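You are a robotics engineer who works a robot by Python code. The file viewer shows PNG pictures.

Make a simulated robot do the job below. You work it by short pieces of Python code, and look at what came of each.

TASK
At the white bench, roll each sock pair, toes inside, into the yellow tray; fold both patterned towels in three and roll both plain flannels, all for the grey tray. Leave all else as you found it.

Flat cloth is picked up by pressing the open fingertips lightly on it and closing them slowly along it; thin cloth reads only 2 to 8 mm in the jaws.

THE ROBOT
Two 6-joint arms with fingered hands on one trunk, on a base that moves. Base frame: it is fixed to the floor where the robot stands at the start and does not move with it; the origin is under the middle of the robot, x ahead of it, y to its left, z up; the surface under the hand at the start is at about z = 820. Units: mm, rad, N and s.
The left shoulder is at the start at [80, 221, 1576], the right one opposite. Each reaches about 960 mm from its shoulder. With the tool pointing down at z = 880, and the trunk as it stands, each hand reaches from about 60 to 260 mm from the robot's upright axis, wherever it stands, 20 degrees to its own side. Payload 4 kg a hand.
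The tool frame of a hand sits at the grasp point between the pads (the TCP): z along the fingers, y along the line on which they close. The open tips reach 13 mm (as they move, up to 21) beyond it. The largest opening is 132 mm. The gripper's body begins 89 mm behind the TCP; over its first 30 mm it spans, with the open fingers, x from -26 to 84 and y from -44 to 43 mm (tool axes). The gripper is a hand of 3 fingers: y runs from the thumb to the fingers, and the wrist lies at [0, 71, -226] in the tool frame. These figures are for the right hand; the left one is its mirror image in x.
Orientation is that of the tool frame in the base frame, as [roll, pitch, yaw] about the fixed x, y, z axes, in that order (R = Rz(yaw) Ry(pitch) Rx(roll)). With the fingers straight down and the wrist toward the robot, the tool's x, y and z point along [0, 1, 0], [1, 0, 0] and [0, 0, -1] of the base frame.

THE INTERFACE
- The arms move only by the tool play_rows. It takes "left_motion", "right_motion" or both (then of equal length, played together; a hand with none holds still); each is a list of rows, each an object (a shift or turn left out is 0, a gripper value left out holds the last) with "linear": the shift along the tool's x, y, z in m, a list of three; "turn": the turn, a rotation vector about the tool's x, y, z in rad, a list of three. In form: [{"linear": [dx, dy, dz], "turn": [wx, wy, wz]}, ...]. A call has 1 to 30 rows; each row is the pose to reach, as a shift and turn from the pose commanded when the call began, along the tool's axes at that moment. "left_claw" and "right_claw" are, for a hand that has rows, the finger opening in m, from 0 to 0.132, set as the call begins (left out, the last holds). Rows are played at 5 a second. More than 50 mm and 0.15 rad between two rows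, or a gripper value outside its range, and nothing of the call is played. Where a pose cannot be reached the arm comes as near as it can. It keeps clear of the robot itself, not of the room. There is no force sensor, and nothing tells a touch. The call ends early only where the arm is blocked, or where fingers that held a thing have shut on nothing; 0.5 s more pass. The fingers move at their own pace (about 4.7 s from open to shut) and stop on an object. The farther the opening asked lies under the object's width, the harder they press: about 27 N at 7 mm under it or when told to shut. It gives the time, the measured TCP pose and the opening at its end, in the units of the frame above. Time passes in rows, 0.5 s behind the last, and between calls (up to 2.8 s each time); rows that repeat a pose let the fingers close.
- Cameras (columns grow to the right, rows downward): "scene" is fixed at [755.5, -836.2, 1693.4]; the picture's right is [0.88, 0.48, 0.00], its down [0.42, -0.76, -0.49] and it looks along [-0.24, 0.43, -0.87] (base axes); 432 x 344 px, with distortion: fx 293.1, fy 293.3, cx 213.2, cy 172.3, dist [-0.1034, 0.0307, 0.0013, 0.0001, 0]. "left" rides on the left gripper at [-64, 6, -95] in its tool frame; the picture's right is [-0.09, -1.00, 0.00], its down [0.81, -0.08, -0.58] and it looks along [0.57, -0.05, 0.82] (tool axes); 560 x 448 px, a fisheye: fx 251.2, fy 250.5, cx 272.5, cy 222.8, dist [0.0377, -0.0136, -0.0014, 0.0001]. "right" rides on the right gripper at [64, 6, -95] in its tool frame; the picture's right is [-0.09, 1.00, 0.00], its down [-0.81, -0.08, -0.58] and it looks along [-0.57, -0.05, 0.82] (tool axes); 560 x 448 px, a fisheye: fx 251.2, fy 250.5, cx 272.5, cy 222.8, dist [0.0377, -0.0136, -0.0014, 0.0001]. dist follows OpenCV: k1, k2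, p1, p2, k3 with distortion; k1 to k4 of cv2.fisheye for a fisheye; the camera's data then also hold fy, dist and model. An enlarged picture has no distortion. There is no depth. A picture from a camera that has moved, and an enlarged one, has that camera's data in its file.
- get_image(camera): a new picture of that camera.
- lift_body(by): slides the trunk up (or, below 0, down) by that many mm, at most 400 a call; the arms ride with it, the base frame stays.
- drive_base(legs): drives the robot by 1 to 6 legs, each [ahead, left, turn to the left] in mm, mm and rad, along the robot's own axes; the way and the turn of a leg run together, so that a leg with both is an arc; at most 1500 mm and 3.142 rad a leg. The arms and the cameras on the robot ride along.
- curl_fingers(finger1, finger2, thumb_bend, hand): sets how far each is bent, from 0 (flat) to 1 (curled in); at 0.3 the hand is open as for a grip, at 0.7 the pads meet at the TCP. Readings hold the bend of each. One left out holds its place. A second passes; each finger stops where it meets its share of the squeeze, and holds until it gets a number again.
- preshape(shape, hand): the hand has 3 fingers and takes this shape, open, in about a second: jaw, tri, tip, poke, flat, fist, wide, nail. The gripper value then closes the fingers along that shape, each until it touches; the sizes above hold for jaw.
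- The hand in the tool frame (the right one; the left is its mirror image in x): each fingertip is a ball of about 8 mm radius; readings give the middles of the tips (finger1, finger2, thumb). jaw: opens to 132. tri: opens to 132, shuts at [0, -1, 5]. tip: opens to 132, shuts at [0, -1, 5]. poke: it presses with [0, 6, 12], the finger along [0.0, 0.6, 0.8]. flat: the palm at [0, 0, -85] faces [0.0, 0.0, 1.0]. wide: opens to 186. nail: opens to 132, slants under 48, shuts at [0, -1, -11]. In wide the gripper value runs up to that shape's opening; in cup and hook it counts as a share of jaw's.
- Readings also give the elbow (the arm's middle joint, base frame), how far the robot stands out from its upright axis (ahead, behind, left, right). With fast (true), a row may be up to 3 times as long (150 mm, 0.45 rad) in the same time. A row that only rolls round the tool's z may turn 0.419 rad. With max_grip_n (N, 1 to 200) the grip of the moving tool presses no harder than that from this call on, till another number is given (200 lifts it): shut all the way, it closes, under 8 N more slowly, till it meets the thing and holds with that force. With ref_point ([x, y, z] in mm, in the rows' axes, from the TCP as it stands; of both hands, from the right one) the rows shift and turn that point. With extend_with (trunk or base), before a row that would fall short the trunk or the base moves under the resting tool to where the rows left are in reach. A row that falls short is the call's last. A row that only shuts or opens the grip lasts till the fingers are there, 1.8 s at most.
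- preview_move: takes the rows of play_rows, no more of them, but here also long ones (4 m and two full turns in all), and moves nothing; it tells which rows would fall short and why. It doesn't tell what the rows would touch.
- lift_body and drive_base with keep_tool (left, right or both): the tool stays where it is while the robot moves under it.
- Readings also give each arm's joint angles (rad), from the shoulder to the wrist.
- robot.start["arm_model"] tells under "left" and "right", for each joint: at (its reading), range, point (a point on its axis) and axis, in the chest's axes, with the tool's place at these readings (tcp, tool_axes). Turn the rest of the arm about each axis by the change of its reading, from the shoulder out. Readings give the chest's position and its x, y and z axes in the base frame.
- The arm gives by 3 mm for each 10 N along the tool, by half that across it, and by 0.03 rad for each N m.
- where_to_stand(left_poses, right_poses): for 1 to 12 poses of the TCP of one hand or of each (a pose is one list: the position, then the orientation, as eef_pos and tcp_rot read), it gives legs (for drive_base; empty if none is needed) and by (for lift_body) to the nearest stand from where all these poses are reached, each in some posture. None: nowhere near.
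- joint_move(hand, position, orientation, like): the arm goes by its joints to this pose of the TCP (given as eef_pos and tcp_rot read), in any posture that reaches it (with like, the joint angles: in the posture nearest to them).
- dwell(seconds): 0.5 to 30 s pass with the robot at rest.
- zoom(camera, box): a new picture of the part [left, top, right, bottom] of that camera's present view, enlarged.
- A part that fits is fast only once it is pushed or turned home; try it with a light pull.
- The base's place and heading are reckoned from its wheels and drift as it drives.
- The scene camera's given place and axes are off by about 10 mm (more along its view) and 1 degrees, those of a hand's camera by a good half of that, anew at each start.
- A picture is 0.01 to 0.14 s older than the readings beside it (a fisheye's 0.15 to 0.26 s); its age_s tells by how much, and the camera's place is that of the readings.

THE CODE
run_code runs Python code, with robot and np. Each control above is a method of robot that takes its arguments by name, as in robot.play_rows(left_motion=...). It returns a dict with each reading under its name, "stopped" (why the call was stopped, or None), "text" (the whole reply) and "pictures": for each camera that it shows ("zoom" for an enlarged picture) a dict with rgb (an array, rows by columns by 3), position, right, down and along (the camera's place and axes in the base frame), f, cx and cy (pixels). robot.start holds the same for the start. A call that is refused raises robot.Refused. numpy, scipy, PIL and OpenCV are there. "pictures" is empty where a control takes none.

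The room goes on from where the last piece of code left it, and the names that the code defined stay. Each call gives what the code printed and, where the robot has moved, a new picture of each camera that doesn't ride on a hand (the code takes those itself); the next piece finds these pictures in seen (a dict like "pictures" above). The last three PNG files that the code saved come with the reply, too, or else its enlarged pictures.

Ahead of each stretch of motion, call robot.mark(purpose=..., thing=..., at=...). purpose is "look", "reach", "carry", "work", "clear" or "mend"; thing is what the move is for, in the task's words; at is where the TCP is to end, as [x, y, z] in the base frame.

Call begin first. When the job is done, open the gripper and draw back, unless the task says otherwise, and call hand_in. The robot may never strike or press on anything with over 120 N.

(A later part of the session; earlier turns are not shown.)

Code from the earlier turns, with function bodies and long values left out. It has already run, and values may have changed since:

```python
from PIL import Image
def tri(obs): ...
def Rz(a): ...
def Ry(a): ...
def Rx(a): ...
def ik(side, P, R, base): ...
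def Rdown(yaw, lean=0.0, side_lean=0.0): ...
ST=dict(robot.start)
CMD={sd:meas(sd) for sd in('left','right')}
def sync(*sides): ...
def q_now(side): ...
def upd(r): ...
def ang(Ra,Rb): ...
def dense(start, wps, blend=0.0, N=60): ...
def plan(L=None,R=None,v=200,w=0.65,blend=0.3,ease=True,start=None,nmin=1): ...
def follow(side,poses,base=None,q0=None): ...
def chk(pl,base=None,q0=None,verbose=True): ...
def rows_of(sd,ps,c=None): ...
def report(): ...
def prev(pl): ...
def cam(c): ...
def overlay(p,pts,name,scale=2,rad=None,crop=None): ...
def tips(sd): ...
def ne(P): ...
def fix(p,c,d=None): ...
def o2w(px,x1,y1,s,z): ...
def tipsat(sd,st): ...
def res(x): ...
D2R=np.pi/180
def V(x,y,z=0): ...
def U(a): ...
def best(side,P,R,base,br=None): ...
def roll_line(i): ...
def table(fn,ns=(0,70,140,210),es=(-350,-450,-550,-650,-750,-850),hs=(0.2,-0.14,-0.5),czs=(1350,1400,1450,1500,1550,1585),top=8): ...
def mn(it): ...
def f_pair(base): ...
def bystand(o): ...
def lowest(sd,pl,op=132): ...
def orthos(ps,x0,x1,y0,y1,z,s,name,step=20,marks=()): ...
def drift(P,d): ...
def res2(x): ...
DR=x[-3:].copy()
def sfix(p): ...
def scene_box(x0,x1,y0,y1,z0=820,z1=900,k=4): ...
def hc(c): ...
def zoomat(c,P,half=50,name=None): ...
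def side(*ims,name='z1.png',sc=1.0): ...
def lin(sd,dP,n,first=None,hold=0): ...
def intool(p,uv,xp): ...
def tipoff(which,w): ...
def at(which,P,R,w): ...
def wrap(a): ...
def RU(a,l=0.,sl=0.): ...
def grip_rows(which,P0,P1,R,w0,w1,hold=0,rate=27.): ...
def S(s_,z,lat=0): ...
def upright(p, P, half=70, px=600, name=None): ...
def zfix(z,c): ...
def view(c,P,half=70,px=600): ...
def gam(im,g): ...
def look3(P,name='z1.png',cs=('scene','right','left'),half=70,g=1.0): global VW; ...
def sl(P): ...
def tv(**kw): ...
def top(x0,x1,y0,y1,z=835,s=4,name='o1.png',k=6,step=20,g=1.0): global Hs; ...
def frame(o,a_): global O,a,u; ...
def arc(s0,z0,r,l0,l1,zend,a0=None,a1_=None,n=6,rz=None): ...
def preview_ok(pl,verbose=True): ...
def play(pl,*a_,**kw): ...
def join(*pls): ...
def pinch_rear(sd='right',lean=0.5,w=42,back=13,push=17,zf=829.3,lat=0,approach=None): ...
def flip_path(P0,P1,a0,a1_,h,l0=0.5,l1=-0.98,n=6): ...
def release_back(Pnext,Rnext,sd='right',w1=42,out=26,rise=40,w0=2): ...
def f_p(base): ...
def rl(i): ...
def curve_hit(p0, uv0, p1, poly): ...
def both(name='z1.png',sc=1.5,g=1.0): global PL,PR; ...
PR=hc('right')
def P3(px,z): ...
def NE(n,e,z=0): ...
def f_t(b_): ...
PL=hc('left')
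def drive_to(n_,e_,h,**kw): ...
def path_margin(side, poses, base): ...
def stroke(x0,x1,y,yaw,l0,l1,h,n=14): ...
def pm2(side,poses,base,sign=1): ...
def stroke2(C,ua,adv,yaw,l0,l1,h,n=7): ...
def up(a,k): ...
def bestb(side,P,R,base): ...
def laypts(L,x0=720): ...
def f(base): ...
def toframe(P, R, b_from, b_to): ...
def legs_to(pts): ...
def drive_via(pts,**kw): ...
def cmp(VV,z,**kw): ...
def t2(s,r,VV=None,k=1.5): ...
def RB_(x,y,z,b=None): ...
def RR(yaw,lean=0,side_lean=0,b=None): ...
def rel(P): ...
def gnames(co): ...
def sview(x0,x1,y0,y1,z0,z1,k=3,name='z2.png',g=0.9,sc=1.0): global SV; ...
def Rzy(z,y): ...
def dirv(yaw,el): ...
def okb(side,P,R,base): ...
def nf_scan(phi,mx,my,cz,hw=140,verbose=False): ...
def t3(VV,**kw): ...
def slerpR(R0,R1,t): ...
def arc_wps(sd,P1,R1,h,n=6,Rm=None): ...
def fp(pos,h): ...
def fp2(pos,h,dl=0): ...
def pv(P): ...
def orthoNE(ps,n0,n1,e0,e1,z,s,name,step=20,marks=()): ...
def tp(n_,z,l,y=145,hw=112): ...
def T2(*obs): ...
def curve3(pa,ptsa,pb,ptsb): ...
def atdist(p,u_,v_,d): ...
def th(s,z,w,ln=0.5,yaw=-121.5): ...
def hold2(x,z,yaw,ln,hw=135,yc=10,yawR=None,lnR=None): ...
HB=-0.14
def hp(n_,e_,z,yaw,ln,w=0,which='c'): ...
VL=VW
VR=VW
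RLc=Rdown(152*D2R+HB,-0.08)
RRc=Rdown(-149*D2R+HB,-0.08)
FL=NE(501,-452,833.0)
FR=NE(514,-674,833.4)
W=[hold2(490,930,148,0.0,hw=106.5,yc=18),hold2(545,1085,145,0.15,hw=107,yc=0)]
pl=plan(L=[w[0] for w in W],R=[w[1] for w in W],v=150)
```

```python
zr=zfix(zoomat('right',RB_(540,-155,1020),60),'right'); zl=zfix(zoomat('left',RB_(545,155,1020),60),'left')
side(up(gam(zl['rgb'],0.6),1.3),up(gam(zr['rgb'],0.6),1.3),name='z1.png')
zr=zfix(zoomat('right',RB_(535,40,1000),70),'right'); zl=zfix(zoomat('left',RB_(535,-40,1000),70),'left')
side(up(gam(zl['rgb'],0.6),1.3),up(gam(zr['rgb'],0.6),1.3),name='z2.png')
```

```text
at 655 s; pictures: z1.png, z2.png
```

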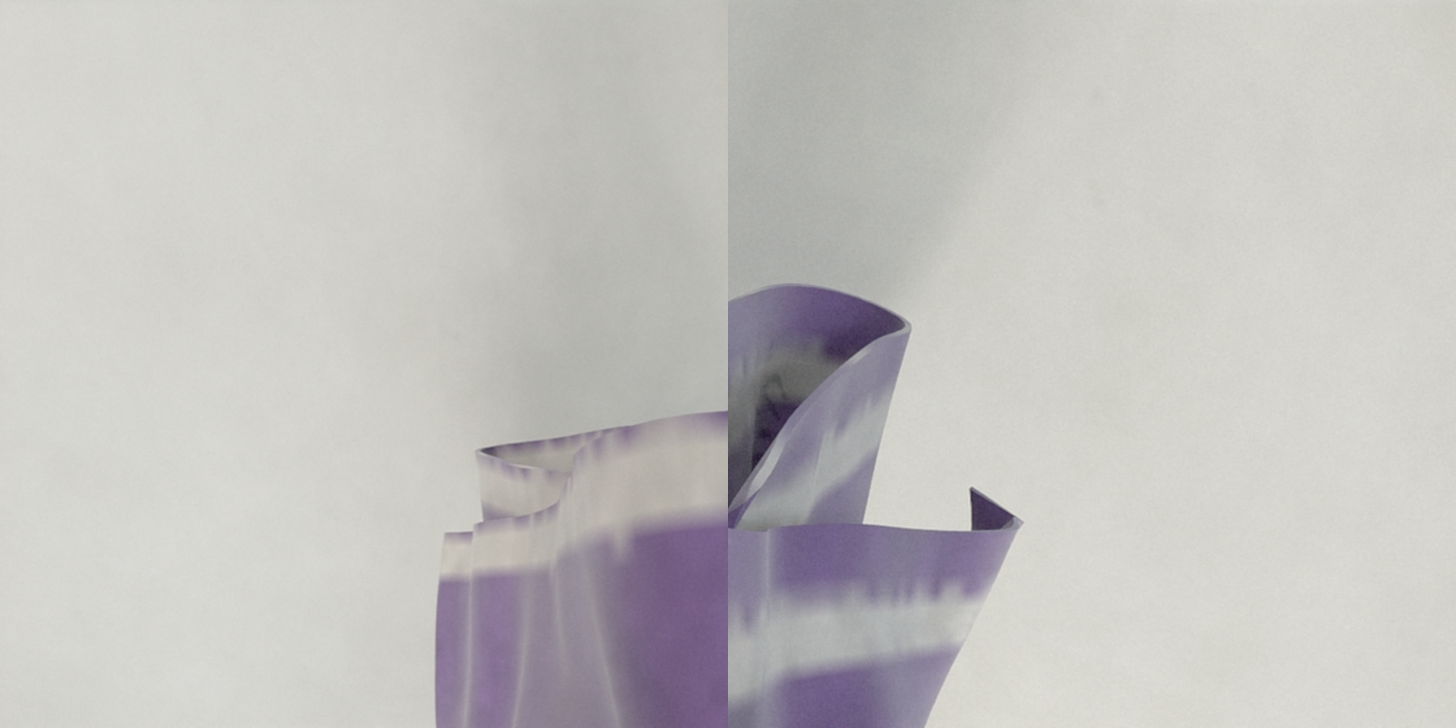

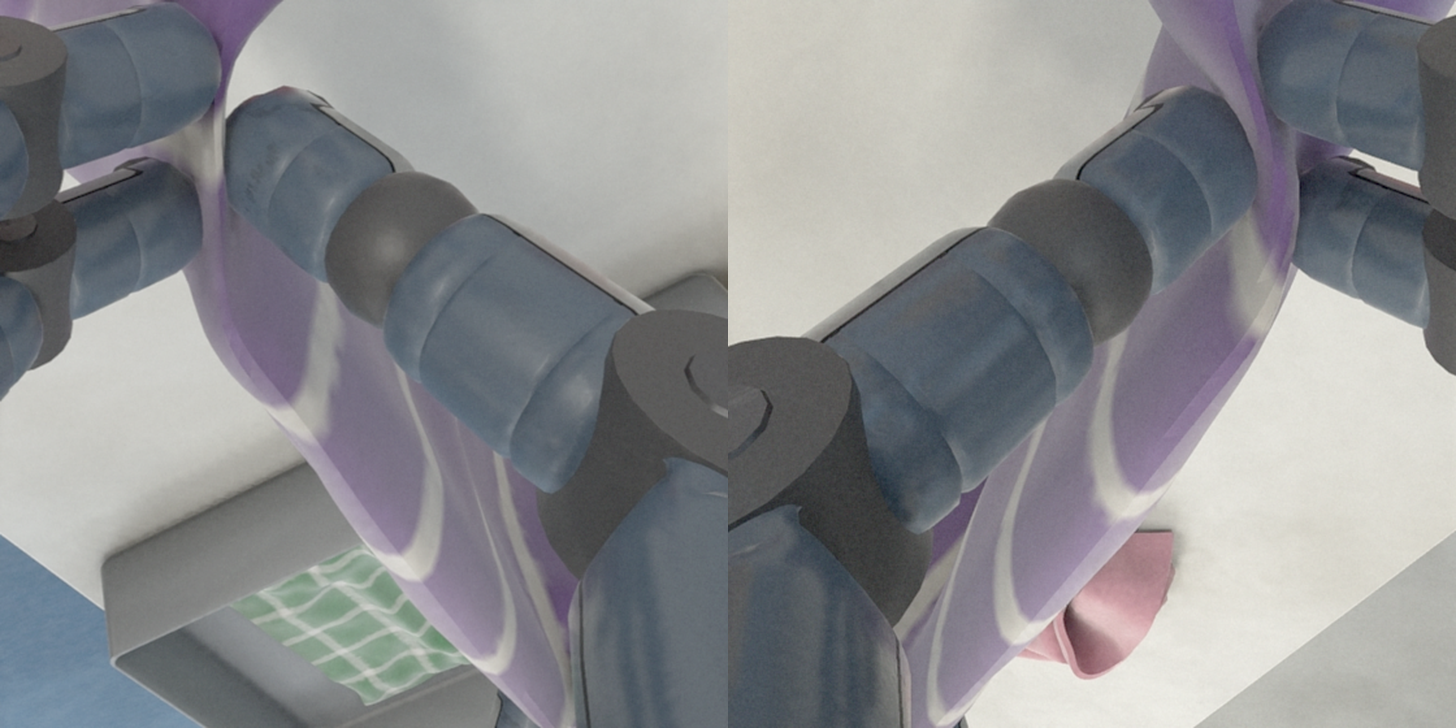

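```python
drive_via([(-48,-1120,-0.14)])
both('z3.png',0.75)
orthoNE([PL,PR],260,780,-1380,-880,826,1.6,'z2.png')
print(ne(CMD['left'][0]),ne(CMD['right'][0]))
```

```text
drive None [-204.8, -1116.8, -0.127] [  -47. -1134.] 658.5
[  500. -1023.] [  502. -1236.]
at 659 s; pictures: scene, z3.png, z2.png
```

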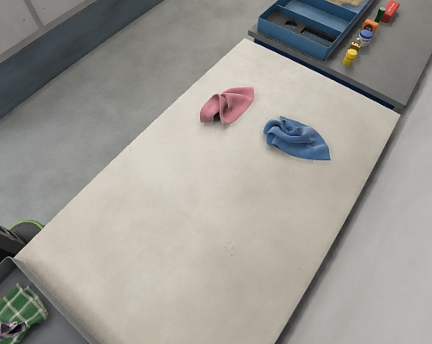

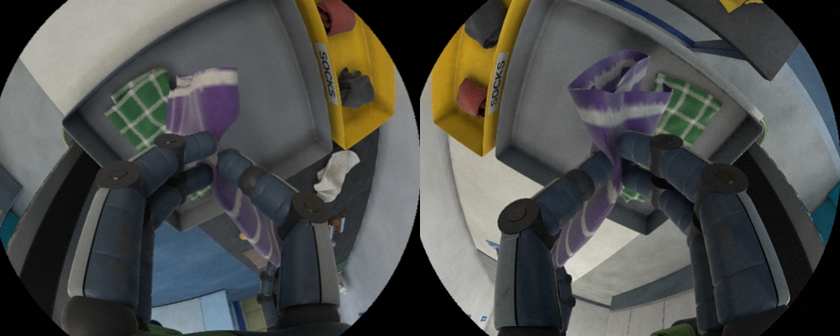

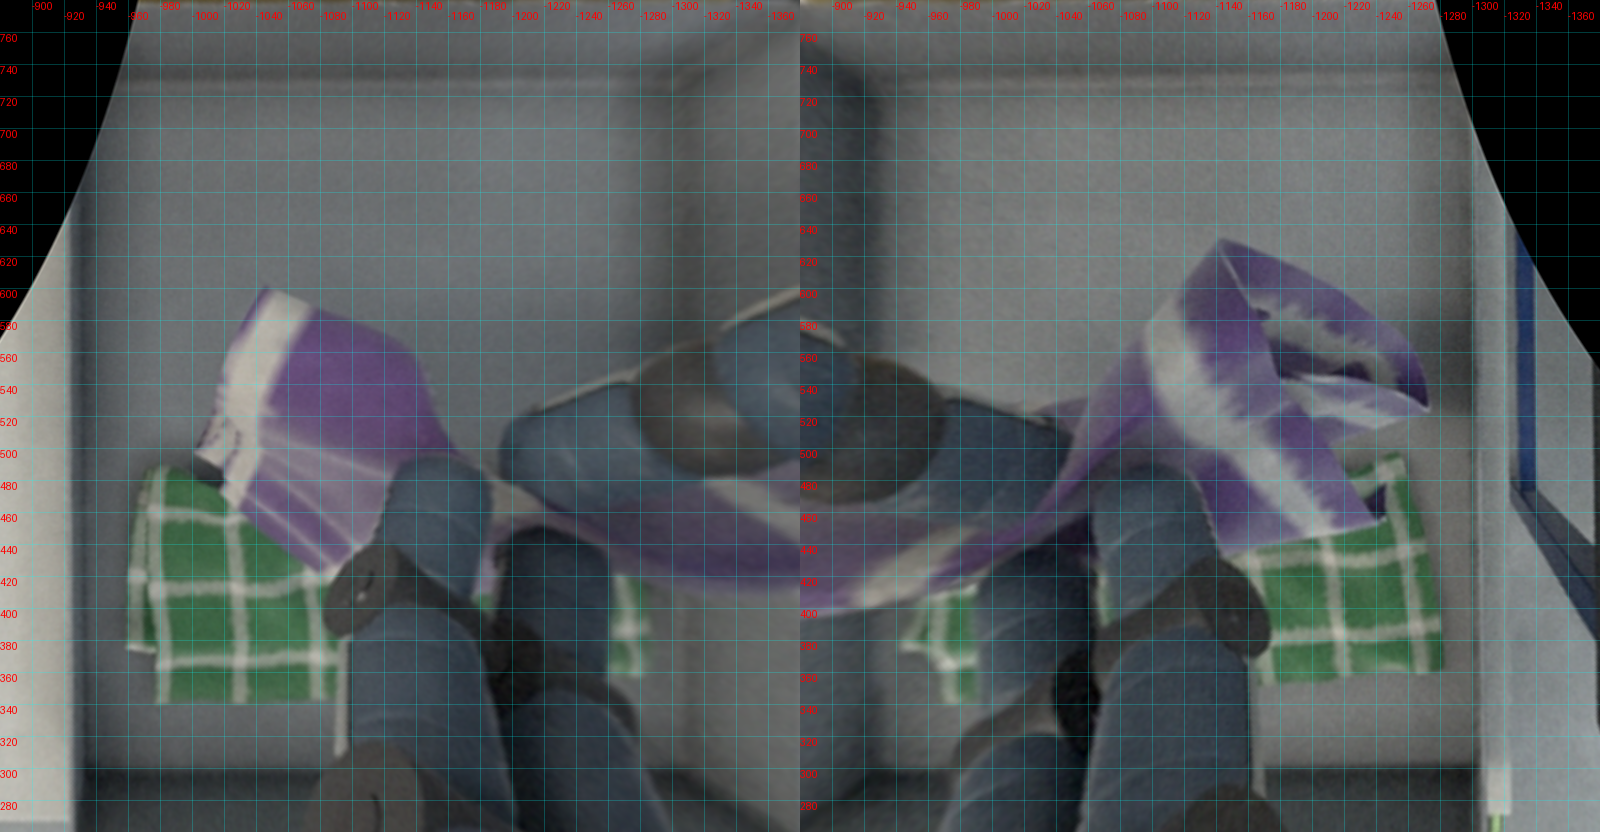

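```python
ec=-1120
prof=[(508,978,146,0.1),(533,940,148,-0.05),(583,886,150,-0.25),(620,852,150,-0.38),(630,845,150,-0.42)]
Lw=[hp(n_,ec+107,z,yw,ln) for n_,z,yw,ln in prof]; Rw=[hp(n_+2,ec-107,z,-yw,ln) for n_,z,yw,ln in prof]
for cz in (1450,1430,1410):
    b_=(*ST['robot x, y, heading'],cz); print(cz,['%.2f'%bestb('left',*w,b_) for w in Lw],['%.2f'%bestb('right',*w,b_) for w in Rw])
```

```text
1450 ['0.29', '0.25', '0.23', '0.22', '-1.00'] ['0.24', '0.21', '0.19', '0.19', '-1.00']
1430 ['0.28', '0.24', '0.22', '0.24', '-1.00'] ['0.23', '0.19', '0.18', '0.20', '-1.00']
1410 ['0.26', '0.23', '0.21', '0.23', '0.18'] ['0.21', '0.18', '0.17', '0.19', '0.15']
at 659 s; pictures: none, as the robot has not moved
```

```python
prof=[(510,978,146,0.1),(534,940,148,-0.05),(583,886,149,-0.2),(619,853,149,-0.3),(628,845,149,-0.33)]
Lw=[hp(n_,ec+107,z,yw,ln) for n_,z,yw,ln in prof]; Rw=[hp(n_+2,ec-107,z,-yw,ln) for n_,z,yw,ln in prof]
b_=(*ST['robot x, y, heading'],1422); print(['%.2f'%bestb('left',*w,b_) for w in Lw],['%.2f'%bestb('right',*w,b_) for w in Rw])
if min(bestb('left',*Lw[-1],b_),bestb('right',*Rw[-1],b_))>0.1:
    r=upd(robot.lift_body(by=-79)); print(r['stopped'],ST['chest position']); sync()
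    pl=plan(L=Lw,R=Rw,v=100); chk(pl); play(pl)
    both('z3.png',0.75)
    orthoNE([PL,PR],400,740,-1330,-910,828,2,'z2.png')
```

```text
['0.27', '0.24', '0.25', '0.27', '0.28'] ['0.22', '0.19', '0.20', '0.23', '0.24']
None [-198.4, -1116.5, 1421.8]
left rows 13 min margin 0.23 at 5 [-0.18  0.3   1.64  0.22 -1.37  2.77] end [-0.19  0.72  0.72  0.14 -1.1   2.73] max dq 0.18 elbow zmin 1055
right rows 13 min margin 0.19 at 5 [-0.19  0.3   1.64  0.2  -1.36  2.81] end [-0.2   0.72  0.72  0.13 -1.1   2.77] max dq 0.18 elbow zmin 1055
  left [  481.5 -1092.1   850.1] err [-0.7 -0.5  0.4] 0.006 w 2.4 q [-0.18  0.7   0.78  0.14 -1.13  2.74] |  right [  454.4 -1300.4   850.6] err [-0.2  1.8  0.9] 0.010 w 1.9 q [-0.2   0.7   0.76  0.14 -1.12  2.78] | t 663.8
at 664 s; pictures: scene, z3.png, z2.png
```

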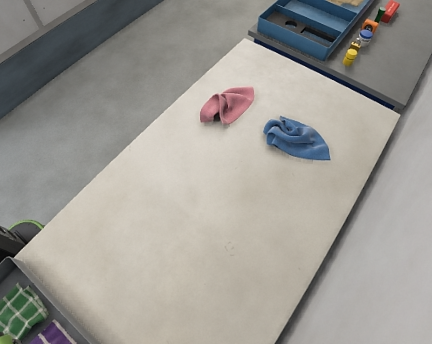

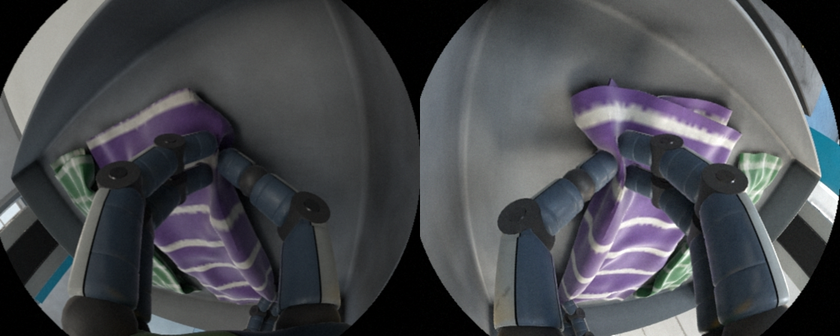

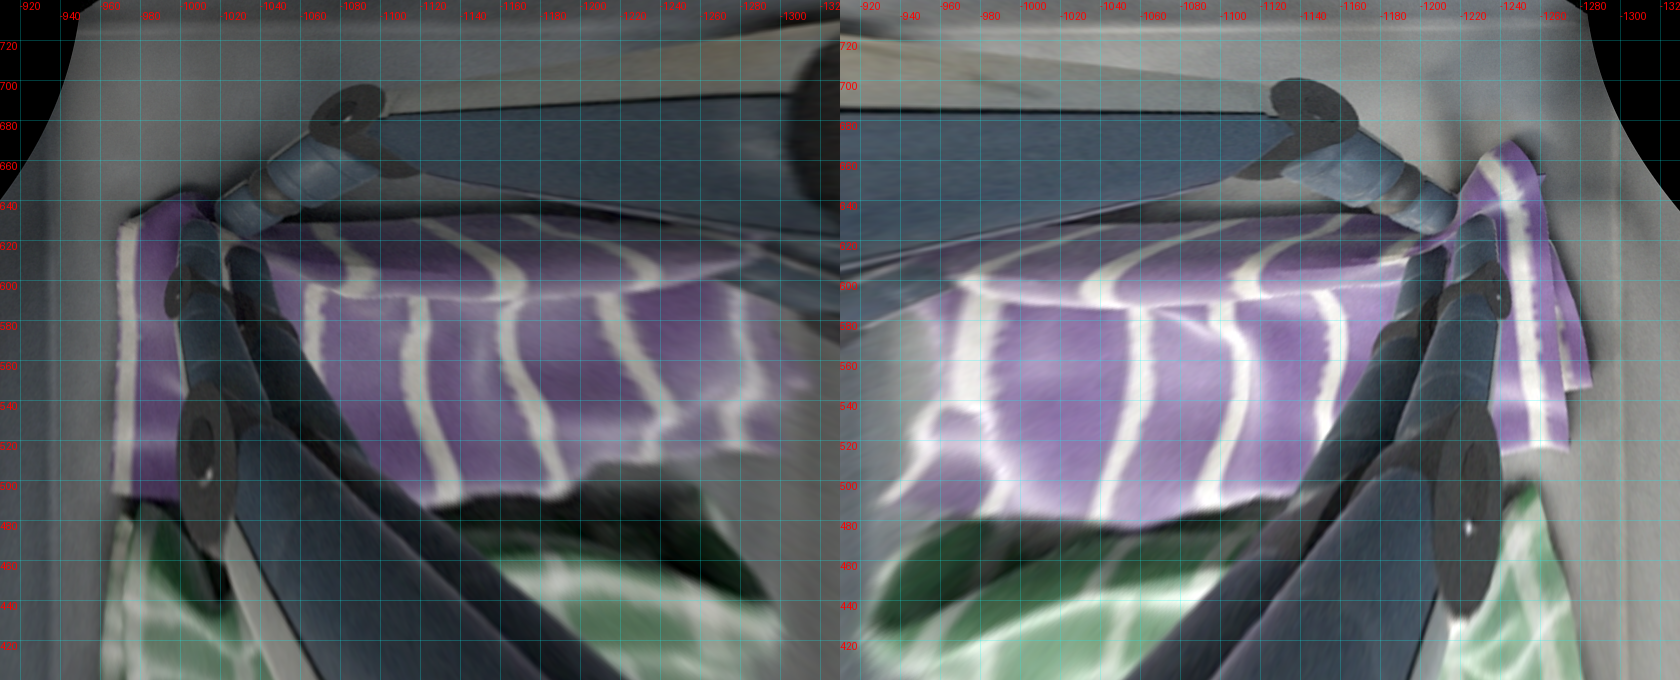

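```python
for cz in (1422,1400,1385,1370):
    b_=(*ST['robot x, y, heading'],cz)
    print(cz,[(n_,ln,'%.2f'%min(bestb('left',*hp(n_,ec+111,840,151,ln),b_),bestb('right',*hp(n_+2,ec-111,840,-151,ln),b_))) for n_,ln in ((645,-0.3),(648,-0.4),(648,-0.5),(660,-0.5))])
```

```text
1422 [(645, -0.3, '0.23'), (648, -0.4, '-1.00'), (648, -0.5, '-1.00'), (660, -0.5, '-1.00')]
1400 [(645, -0.3, '0.21'), (648, -0.4, '-1.00'), (648, -0.5, '-1.00'), (660, -0.5, '-1.00')]
1385 [(645, -0.3, '0.21'), (648, -0.4, '0.03'), (648, -0.5, '-1.00'), (660, -0.5, '-1.00')]
1370 [(645, -0.3, '0.20'), (648, -0.4, '0.19'), (648, -0.5, '-1.00'), (660, -0.5, '-1.00')]
at 664 s; pictures: none, as the robot has not moved
```

```python
pl=plan(L=[hp(645,ec+111,840,151,-0.3)],R=[hp(646,ec-111,840,-151,-0.3)],v=40); chk(pl); play(pl)
both('z3.png',0.75)
orthoNE([PL,PR],400,740,-1330,-910,832,2,'z2.png')
```

```text
left rows 5 min margin 0.26 at 4 [-0.17  0.78  0.6   0.16 -1.01  2.74] end [-0.17  0.78  0.6   0.16 -1.01  2.74] max dq 0.05 elbow zmin 1167
right rows 5 min margin 0.22 at 4 [-0.18  0.78  0.61  0.14 -1.01  2.78] end [-0.18  0.78  0.61  0.14 -1.01  2.78] max dq 0.04 elbow zmin 1167
  left [  498.4 -1092.6   844.6] err [-1.1 -2.7 -0.2] 0.005 w 2.4 q [-0.18  0.76  0.64  0.15 -1.03  2.74] |  right [  470.4 -1305.    845.6] err [0.6 3.5 0.8] 0.006 w 1.9 q [-0.19  0.77  0.64  0.14 -1.02  2.79] | t 665.1
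at 665 s; pictures: scene, z3.png, z2.png
```

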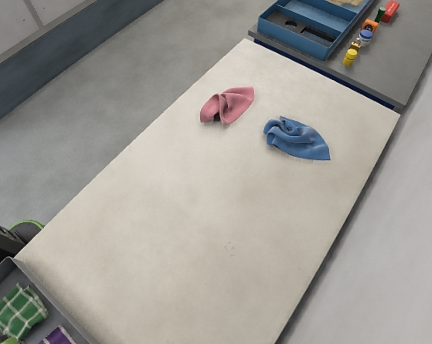

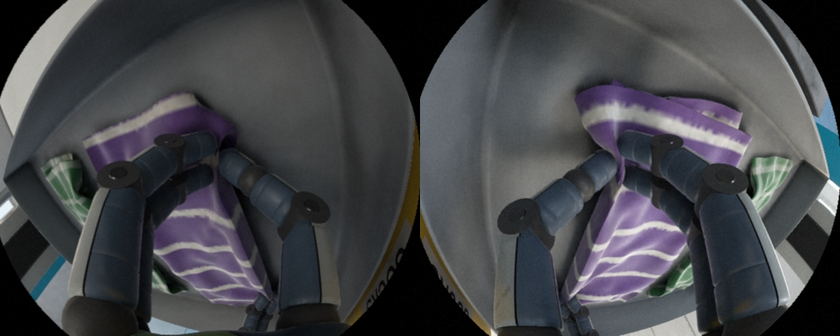

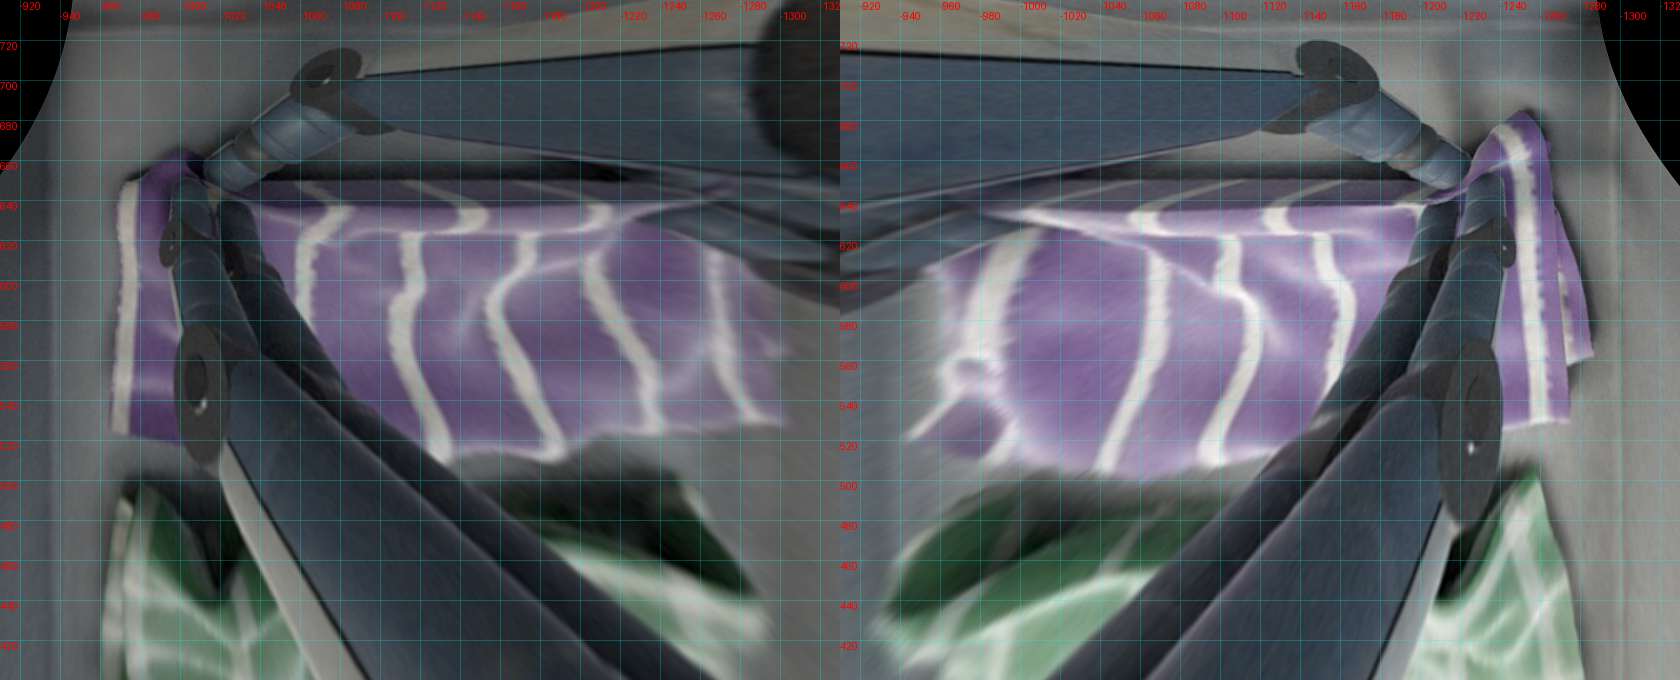

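```python
robot.mark(purpose='clear',thing='purple striped towel',at=[float(x) for x in NE(590,ec+110,950)])
prof=[(645,108,842,-0.3),(645,108,845,-0.3),(645,108,849,-0.3),(646,108,856,-0.29),(646,108,868,-0.26),(641,109,886,-0.2),(628,110,908,-0.13),(610,112,930,-0.06),(596,114,945,-0.02),(590,115,950,0)]
pl={'left':[hp(n_,ec+h_,z,151-6*i/9,ln) for i,(n_,h_,z,ln) in enumerate(prof)],'right':[hp(n_+1,ec-h_,z,-151+6*i/9,ln) for i,(n_,h_,z,ln) in enumerate(prof)]}
chk(pl); play(pl,lc=34,rc=34)
both('z3.png',0.75)
orthoNE([PL,PR],300,740,-1330,-910,832,2,'z2.png')
zr=zfix(zoomat('right',NE(570,ec-60,830),130),'right'); zl=zfix(zoomat('left',NE(570,ec+60,830),130),'left')
side(up(gam(zl['rgb'],0.7),1.5),up(gam(zr['rgb'],0.7),1.5),name='z1.png')
```

```text
left rows 10 min margin 0.26 at 0 [-0.18  0.78  0.61  0.15 -1.02  2.75] end [-0.12  0.37  1.59  0.32 -1.34  2.67] max dq 0.22 elbow zmin 1086
right rows 10 min margin 0.22 at 0 [-0.19  0.77  0.62  0.14 -1.02  2.78] end [-0.14  0.36  1.6   0.3  -1.33  2.71] max dq 0.21 elbow zmin 1085
  left [  443.2 -1077.9   954.3] err [-1.2 -0.5 -0.7] 0.005 w 34.3 q [-0.12  0.36  1.61  0.32 -1.34  2.67] |  right [  412.  -1306.3   954.8] err [-1.4 -1.  -0.2] 0.003 w 33.6 q [-0.14  0.36  1.61  0.3  -1.33  2.71] | t 668.4
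at 668 s; pictures: scene, z3.png, z2.png, z1.png
```

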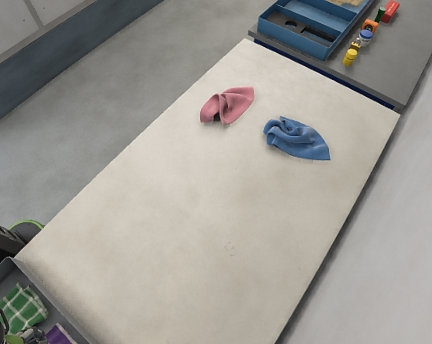

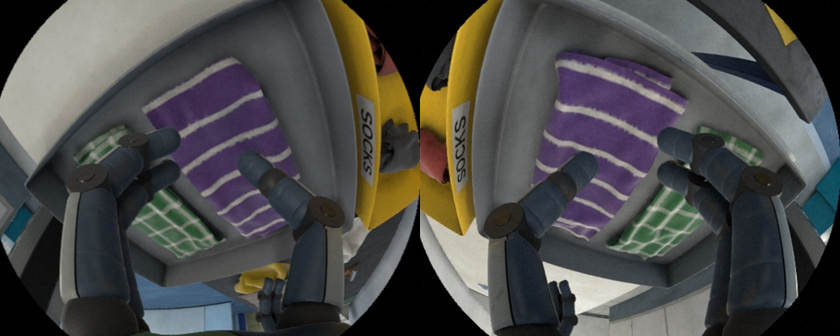

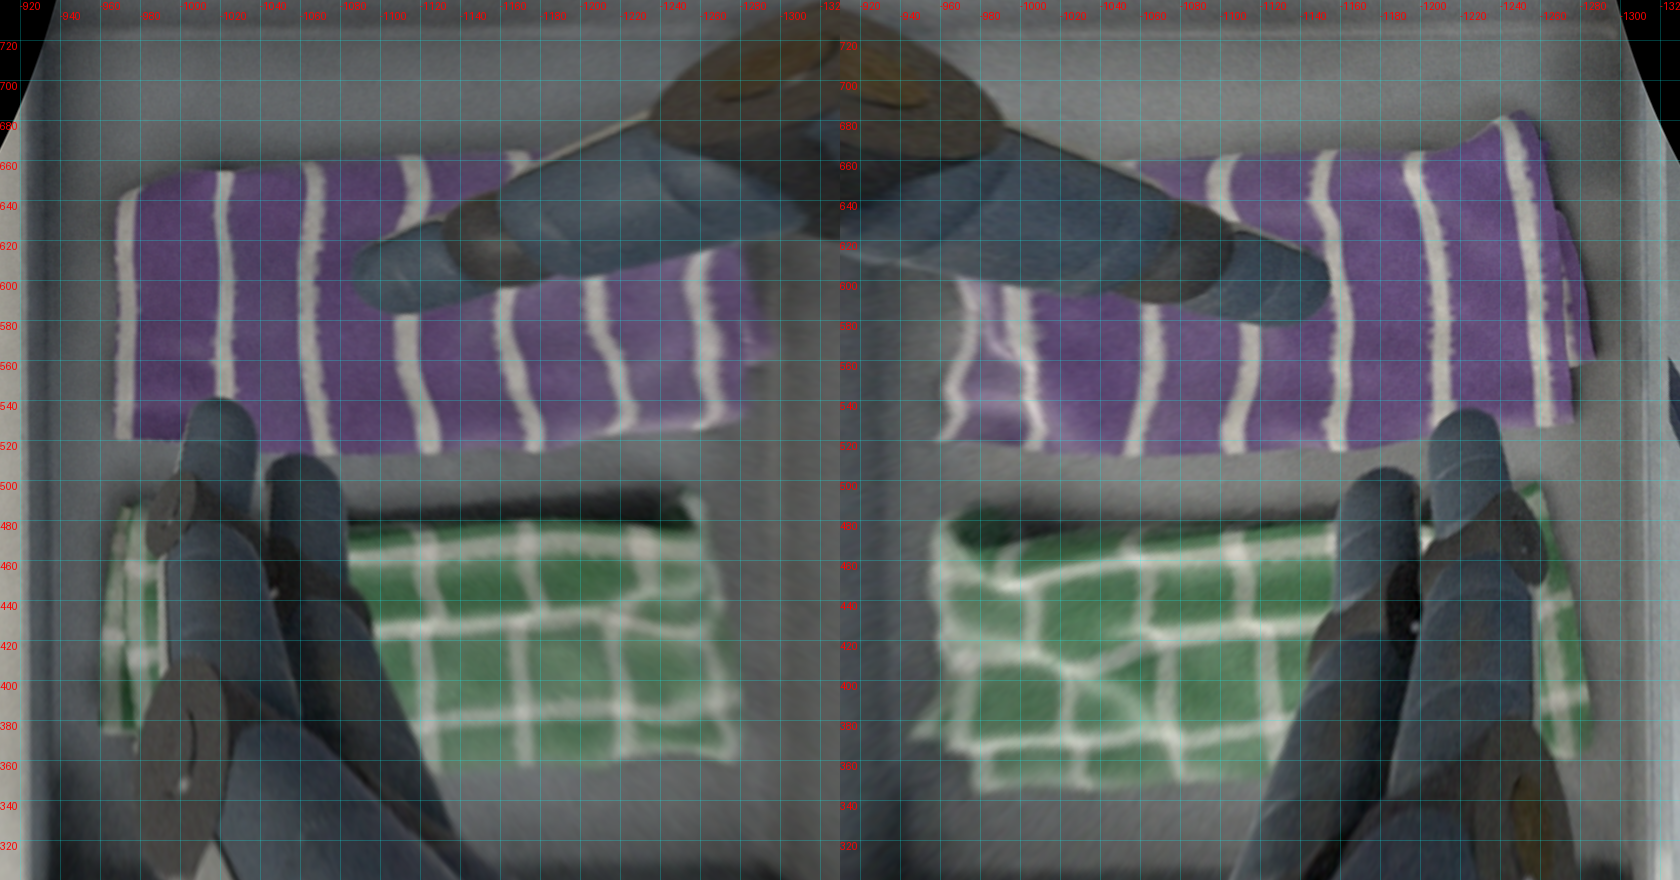

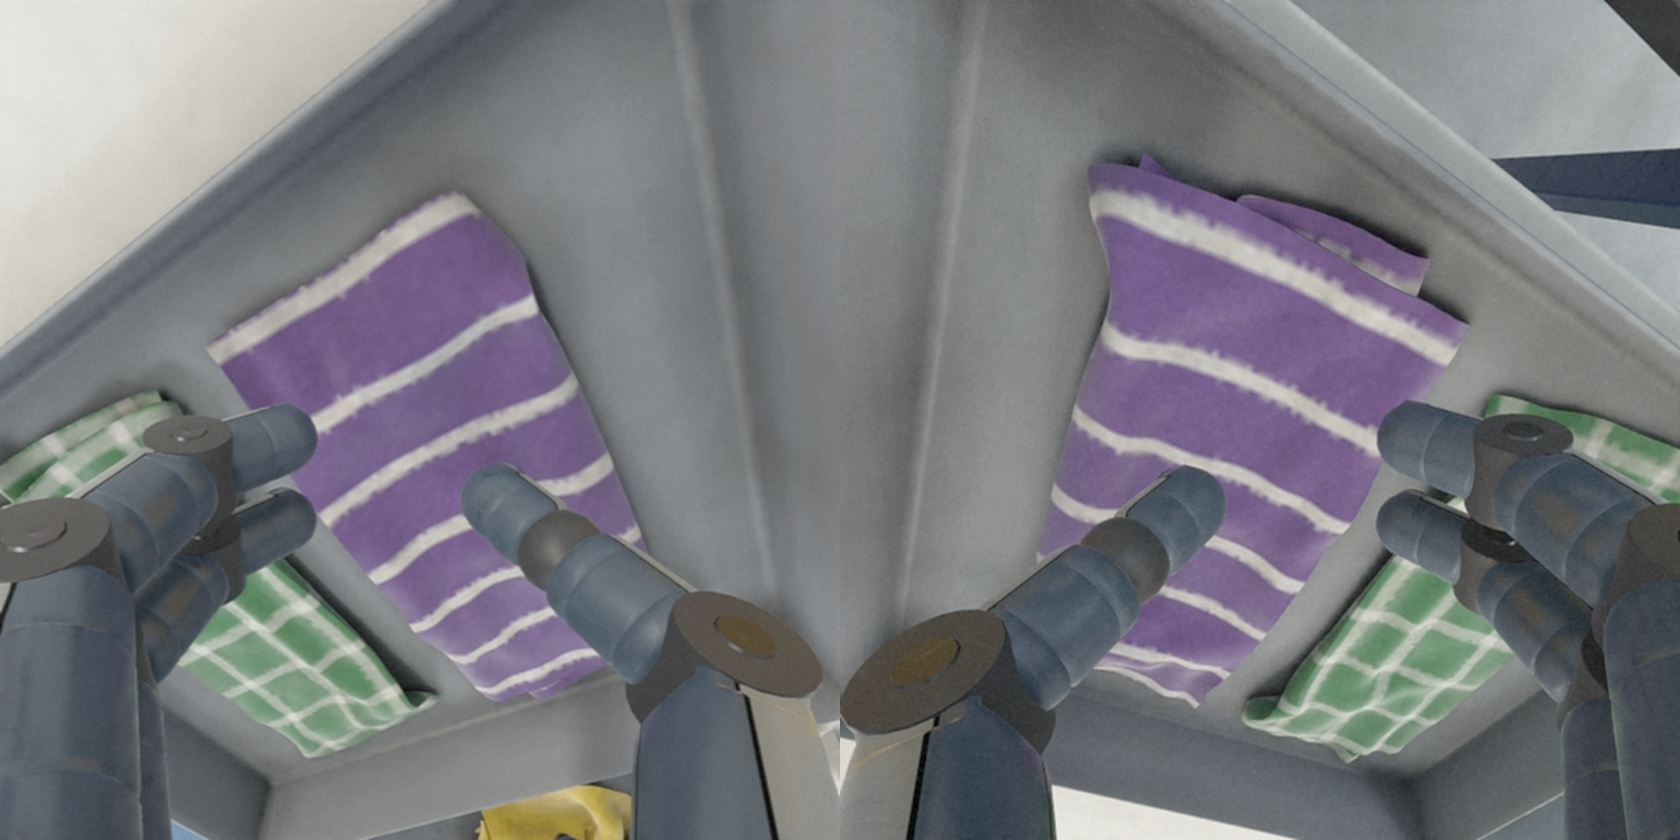

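```python
look3(NE(470,-1170,835),'z1.png',cs=('left',),half=110,g=0.6); G1=VW['left']
look3(NE(470,-1060,835),'z2.png',cs=('right',),half=110,g=0.6); G2=VW['right']
Image.open('z1.png').resize((900,900),Image.BICUBIC).save('z1.png'); Image.open('z2.png').resize((900,900),Image.BICUBIC).save('z2.png')
sview(170,400,-1130,-980,820,860,k=6,name='z3.png',g=0.6,sc=1.5)
```

```text
(508, 527, 3)
at 668 s; pictures: z1.png, z2.png, z3.png
```

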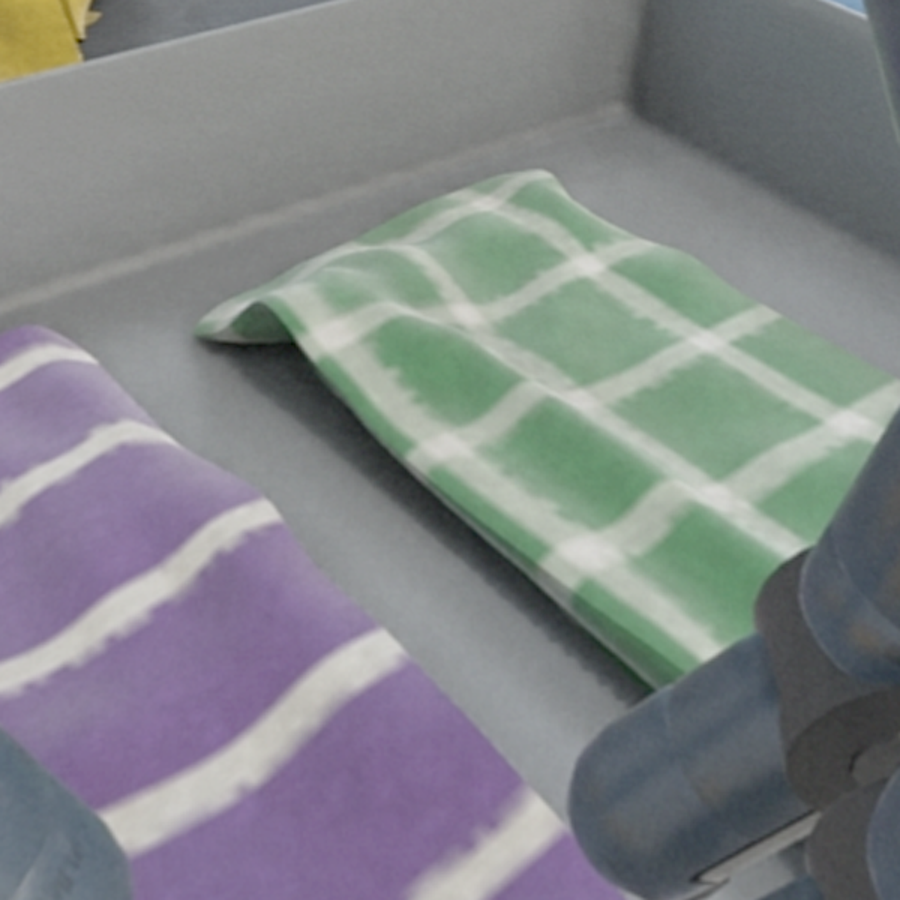

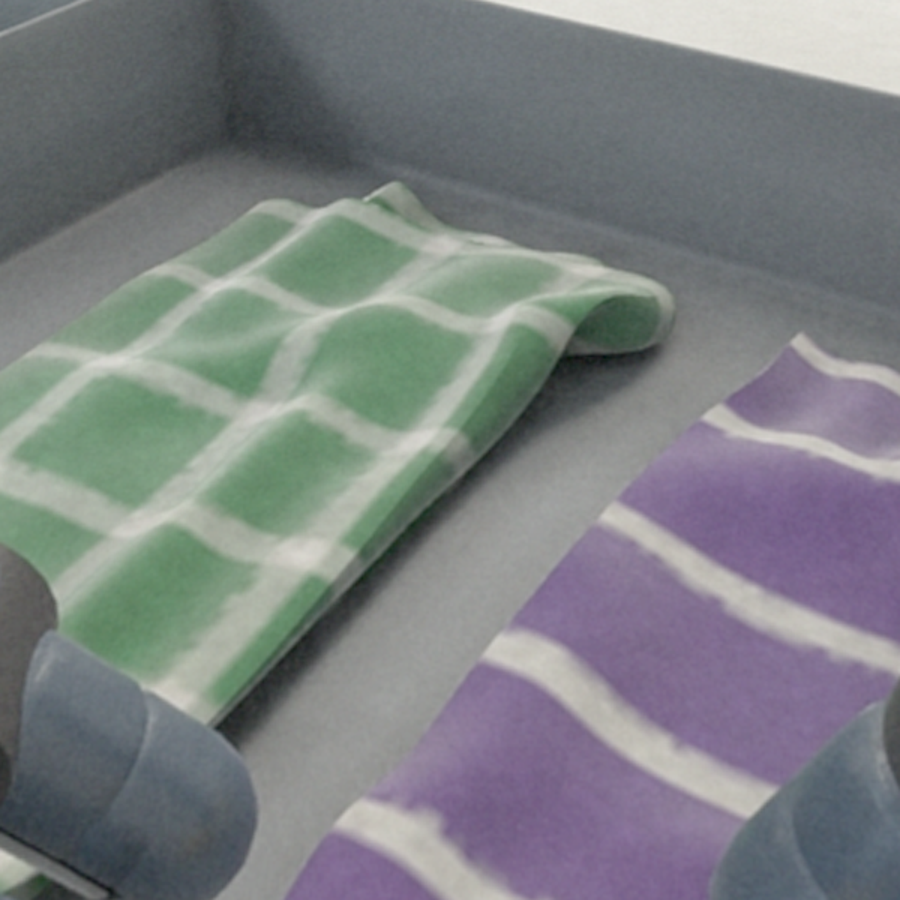

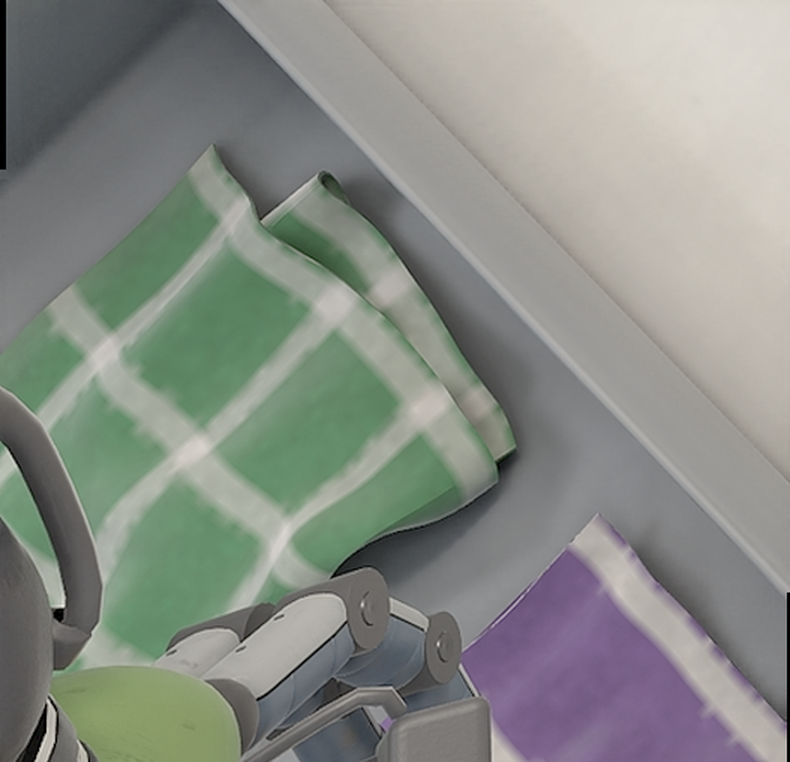

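```python
SVg=SV
def TT(a,b):
    X,e_=tri([(SVg,a[0]/1.5,a[1]/1.5),(G2,b[0]/1.5,b[1]/1.5)]); return ne(X),round(X[2]),np.round(e_,1)
for a_,b_ in (((212,147),(262,203)),((327,175),(395,183)),((195,455),(322,312)),((282,540),(497,322)),((333,305),(440,245)),((428,408),(580,266)),((103,352),(218,287))):
    print(TT(a_,b_))
for a_,b_ in (((585,550),(310,557)),((435,452),(0,0))):
    if b_[0]: 
        for bb in ((310,557),(410,440),(170,700)):
            X,e_=tri([(G1,a_[0]/1.5,a_[1]/1.5),(G2,bb[0]/1.5,bb[1]/1.5)]); print(ne(X),round(X[2]),np.round(e_,1))
```

```text
(array([ 329., -966.]), 822, array([1.2, 1.2]))
(array([ 371., -947.]), 833, array([1., 1.]))
(array([  400., -1019.]), 828, array([2., 2.]))
(array([  451., -1011.]), 841, array([2., 2.]))
(array([ 403., -968.]), 830, array([1.6, 1.6]))
(array([ 452., -966.]), 837, array([0.9, 0.9]))
(array([  356., -1019.]), 824, array([1.9, 1.9]))
[  472. -1116.] 843 [0.7 0.7]
[  487. -1098.] 867 [1.2 1.2]
[  449. -1143.] 810 [1.8 1.8]
at 668 s; pictures: none, as the robot has not moved
```

```python
sview(320,540,-280,50,820,880,k=6,name='z1.png',g=0.8,sc=1.7); SVpink=SV
sview(570,890,-250,-20,820,880,k=6,name='z2.png',g=0.8,sc=1.5); SVblue=SV
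print(DR)
```

```text
(546, 580, 3)
(568, 686, 3)
[0.41723469 6.65231574 0.00841393]
at 668 s; pictures: z1.png, z2.png
```

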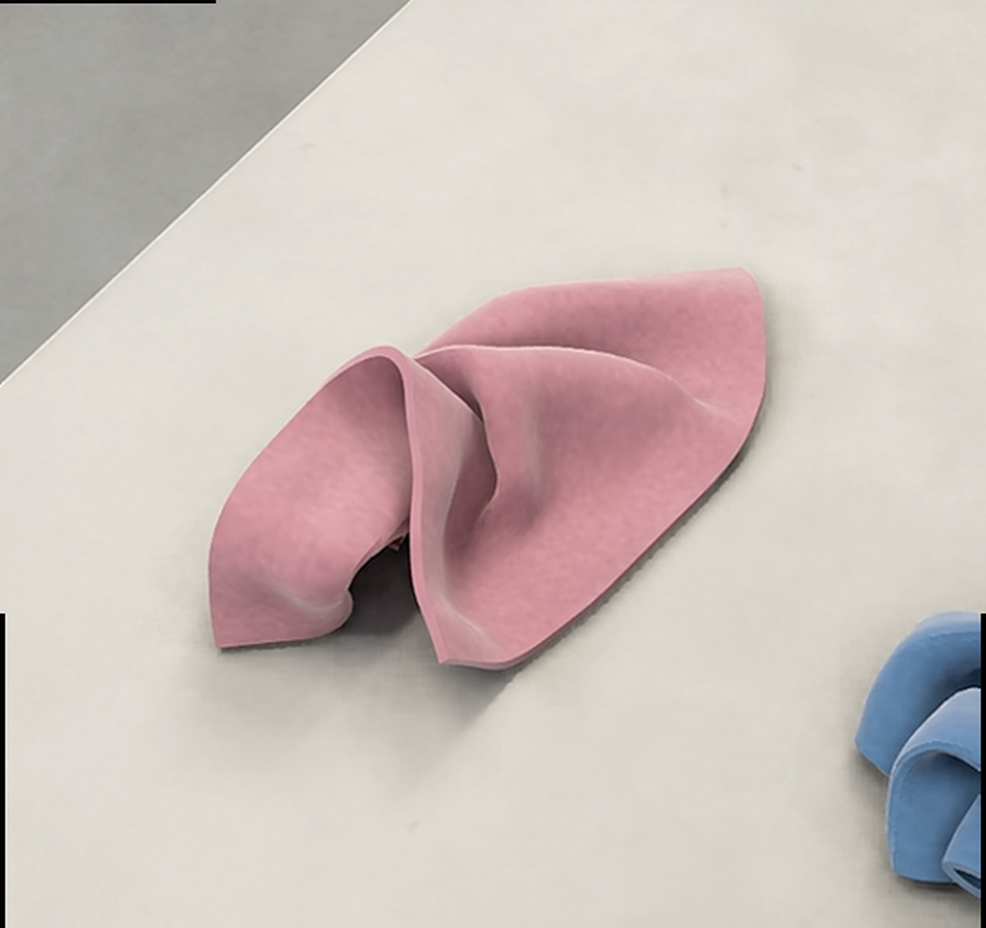

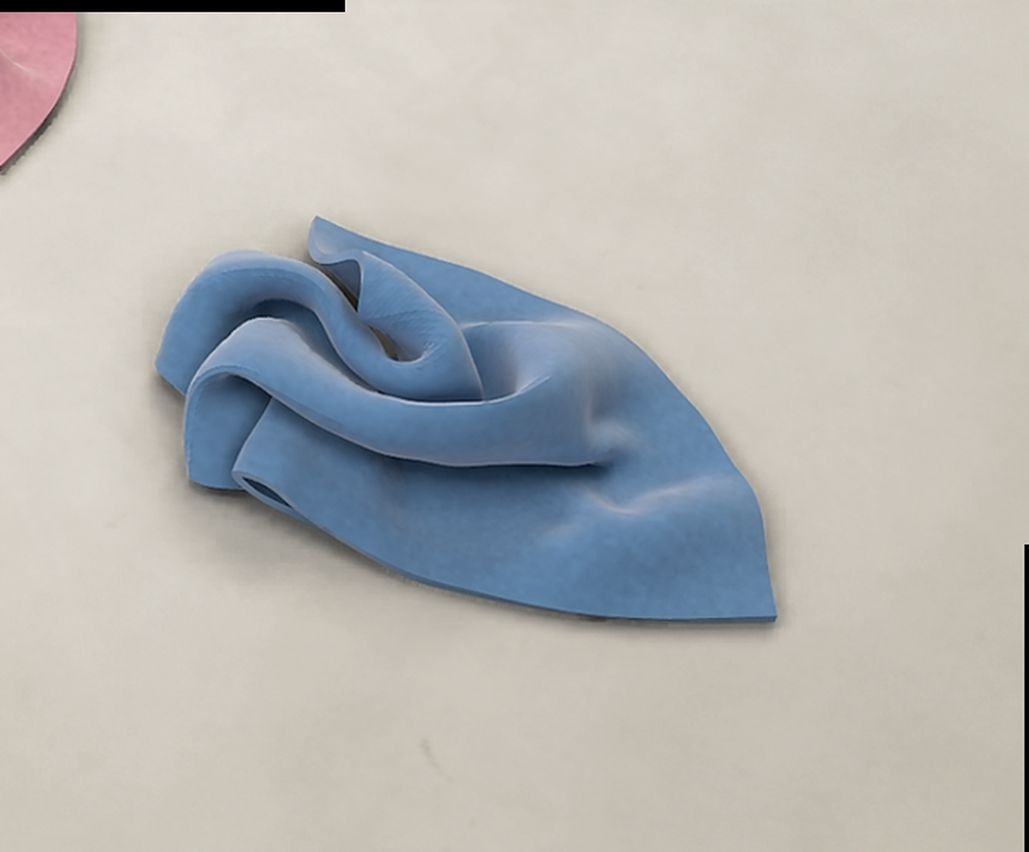

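```python
def RT(yaw,th,h=0.,u_=0.):
    # grasp Rdown(yaw) tilted about the roll axis; th>0: wrist toward -u (u_ = direction away from robot, rel)
    return Rz(h+u_)@Ry(-th)@Rdown(yaw*D2R)
print(RT(150,0.5)[:,2].round(2))
def flipposes(sd,x0,x1,y,yaw,t0,t1,n=10,hh=30):
    out=[]
    for t in np.linspace(0,1,n+1):
        k=(1-np.cos(np.pi*t))/2; P=V(x0+(x1-x0)*k,y,836+14*k+hh*np.sin(np.pi*t))
        out.append(at('c',P,RT(yaw,t0+(t1-t0)*t),0))
    return out
def scanflip(sd,ps,cz):
    b_=(0,0,0,cz); s0=[(m,q) for q,m,e in ik(sd,*ps[0],b_) if q[4]<0]
    if not s0: return -1,0
    q0=max(s0,key=lambda t:t[0])[1]; Qs,Ms,Es=follow(sd,ps,b_,q0); return Ms.min(),np.abs(np.diff(Qs,axis=0)).max()
for name,t0,t1,dx in (('toward',-0.5,1.0,-70),('away',0.5,-1.0,70)):
  for cz in (1400,1450,1500):
    for yaw in (140,150,160):
        print(name,cz,yaw,' '.join('%d:%5.2f/%.1f'%(x0,*scanflip('left',flipposes('left',x0,x0+dx,85,yaw,t0,t1),cz)) for x0 in ((480,530,580,630,680) if dx<0 else (330,380,430,480))))
```

```text
[ 0.48  0.   -0.88]
toward 1400 140 480:-1.99/1.3 530:-2.34/1.5 580: 0.31/0.7 630:-0.00/1.3 680:-1.00/0.0
toward 1400 150 480:-1.98/0.8 530:-2.18/1.2 580:-2.40/1.4 630:-0.78/1.3 680:-1.00/0.0
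toward 1400 160 480:-2.02/0.6 530:-2.15/0.8 580:-2.27/1.0 630:-2.41/1.2 680:-1.00/0.0
toward 1450 140 480:-2.18/1.4 530: 0.32/0.4 580:-0.09/0.9 630:-1.00/0.0 680:-1.00/0.0
toward 1450 150 480:-2.16/0.9 530:-2.36/1.2 580:-0.28/1.1 630:-1.00/0.0 680:-1.00/0.0
toward 1450 160 480:-2.18/0.6 530:-2.32/0.8 580:-2.46/1.0 630:-1.00/0.0 680:-1.00/0.0
toward 1500 140 480: 0.21/1.3 530: 0.39/1.3 580: 0.06/1.4 630:-1.00/0.0 680:-1.00/0.0
toward 1500 150 480:-2.30/1.1 530:-2.48/1.6 580: 0.12/1.2 630:-1.00/0.0 680:-1.00/0.0
toward 1500 160 480:-2.33/0.6 530:-2.47/0.9 580:-2.59/1.2 630:-1.00/0.0 680:-1.00/0.0
away 1400 140 330:-0.45/0.5 380:-0.01/0.3 430: 0.17/0.4 480:-9.00/0.4
away 1400 150 330:-0.25/0.5 380:-0.30/0.4 430:-0.35/0.4 480:-9.00/0.4
away 1400 160 330:-0.09/0.4 380:-0.14/0.4 430:-0.19/0.3 480:-9.00/0.4
away 1450 140 330:-0.49/0.6 380:-0.10/0.3 430:-9.00/0.3 480:-9.00/0.3
away 1450 150 330:-0.28/0.6 380:-0.34/0.5 430:-9.00/0.3 480:-9.00/0.3
away 1450 160 330:-0.14/0.4 380:-0.19/0.5 430:-9.00/0.5 480:-9.00/0.4
away 1500 140 330:-0.53/0.9 380:-9.00/0.6 430:-9.00/0.3 480:-9.00/0.6
away 1500 150 330:-0.36/0.6 380:-9.00/0.8 430:-9.00/0.6 480:-9.00/0.5
away 1500 160 330:-0.19/0.5 380:-0.27/0.6 430:-9.00/0.7 480:-9.00/0.6
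at 668 s; pictures: none, as the robot has not moved
```

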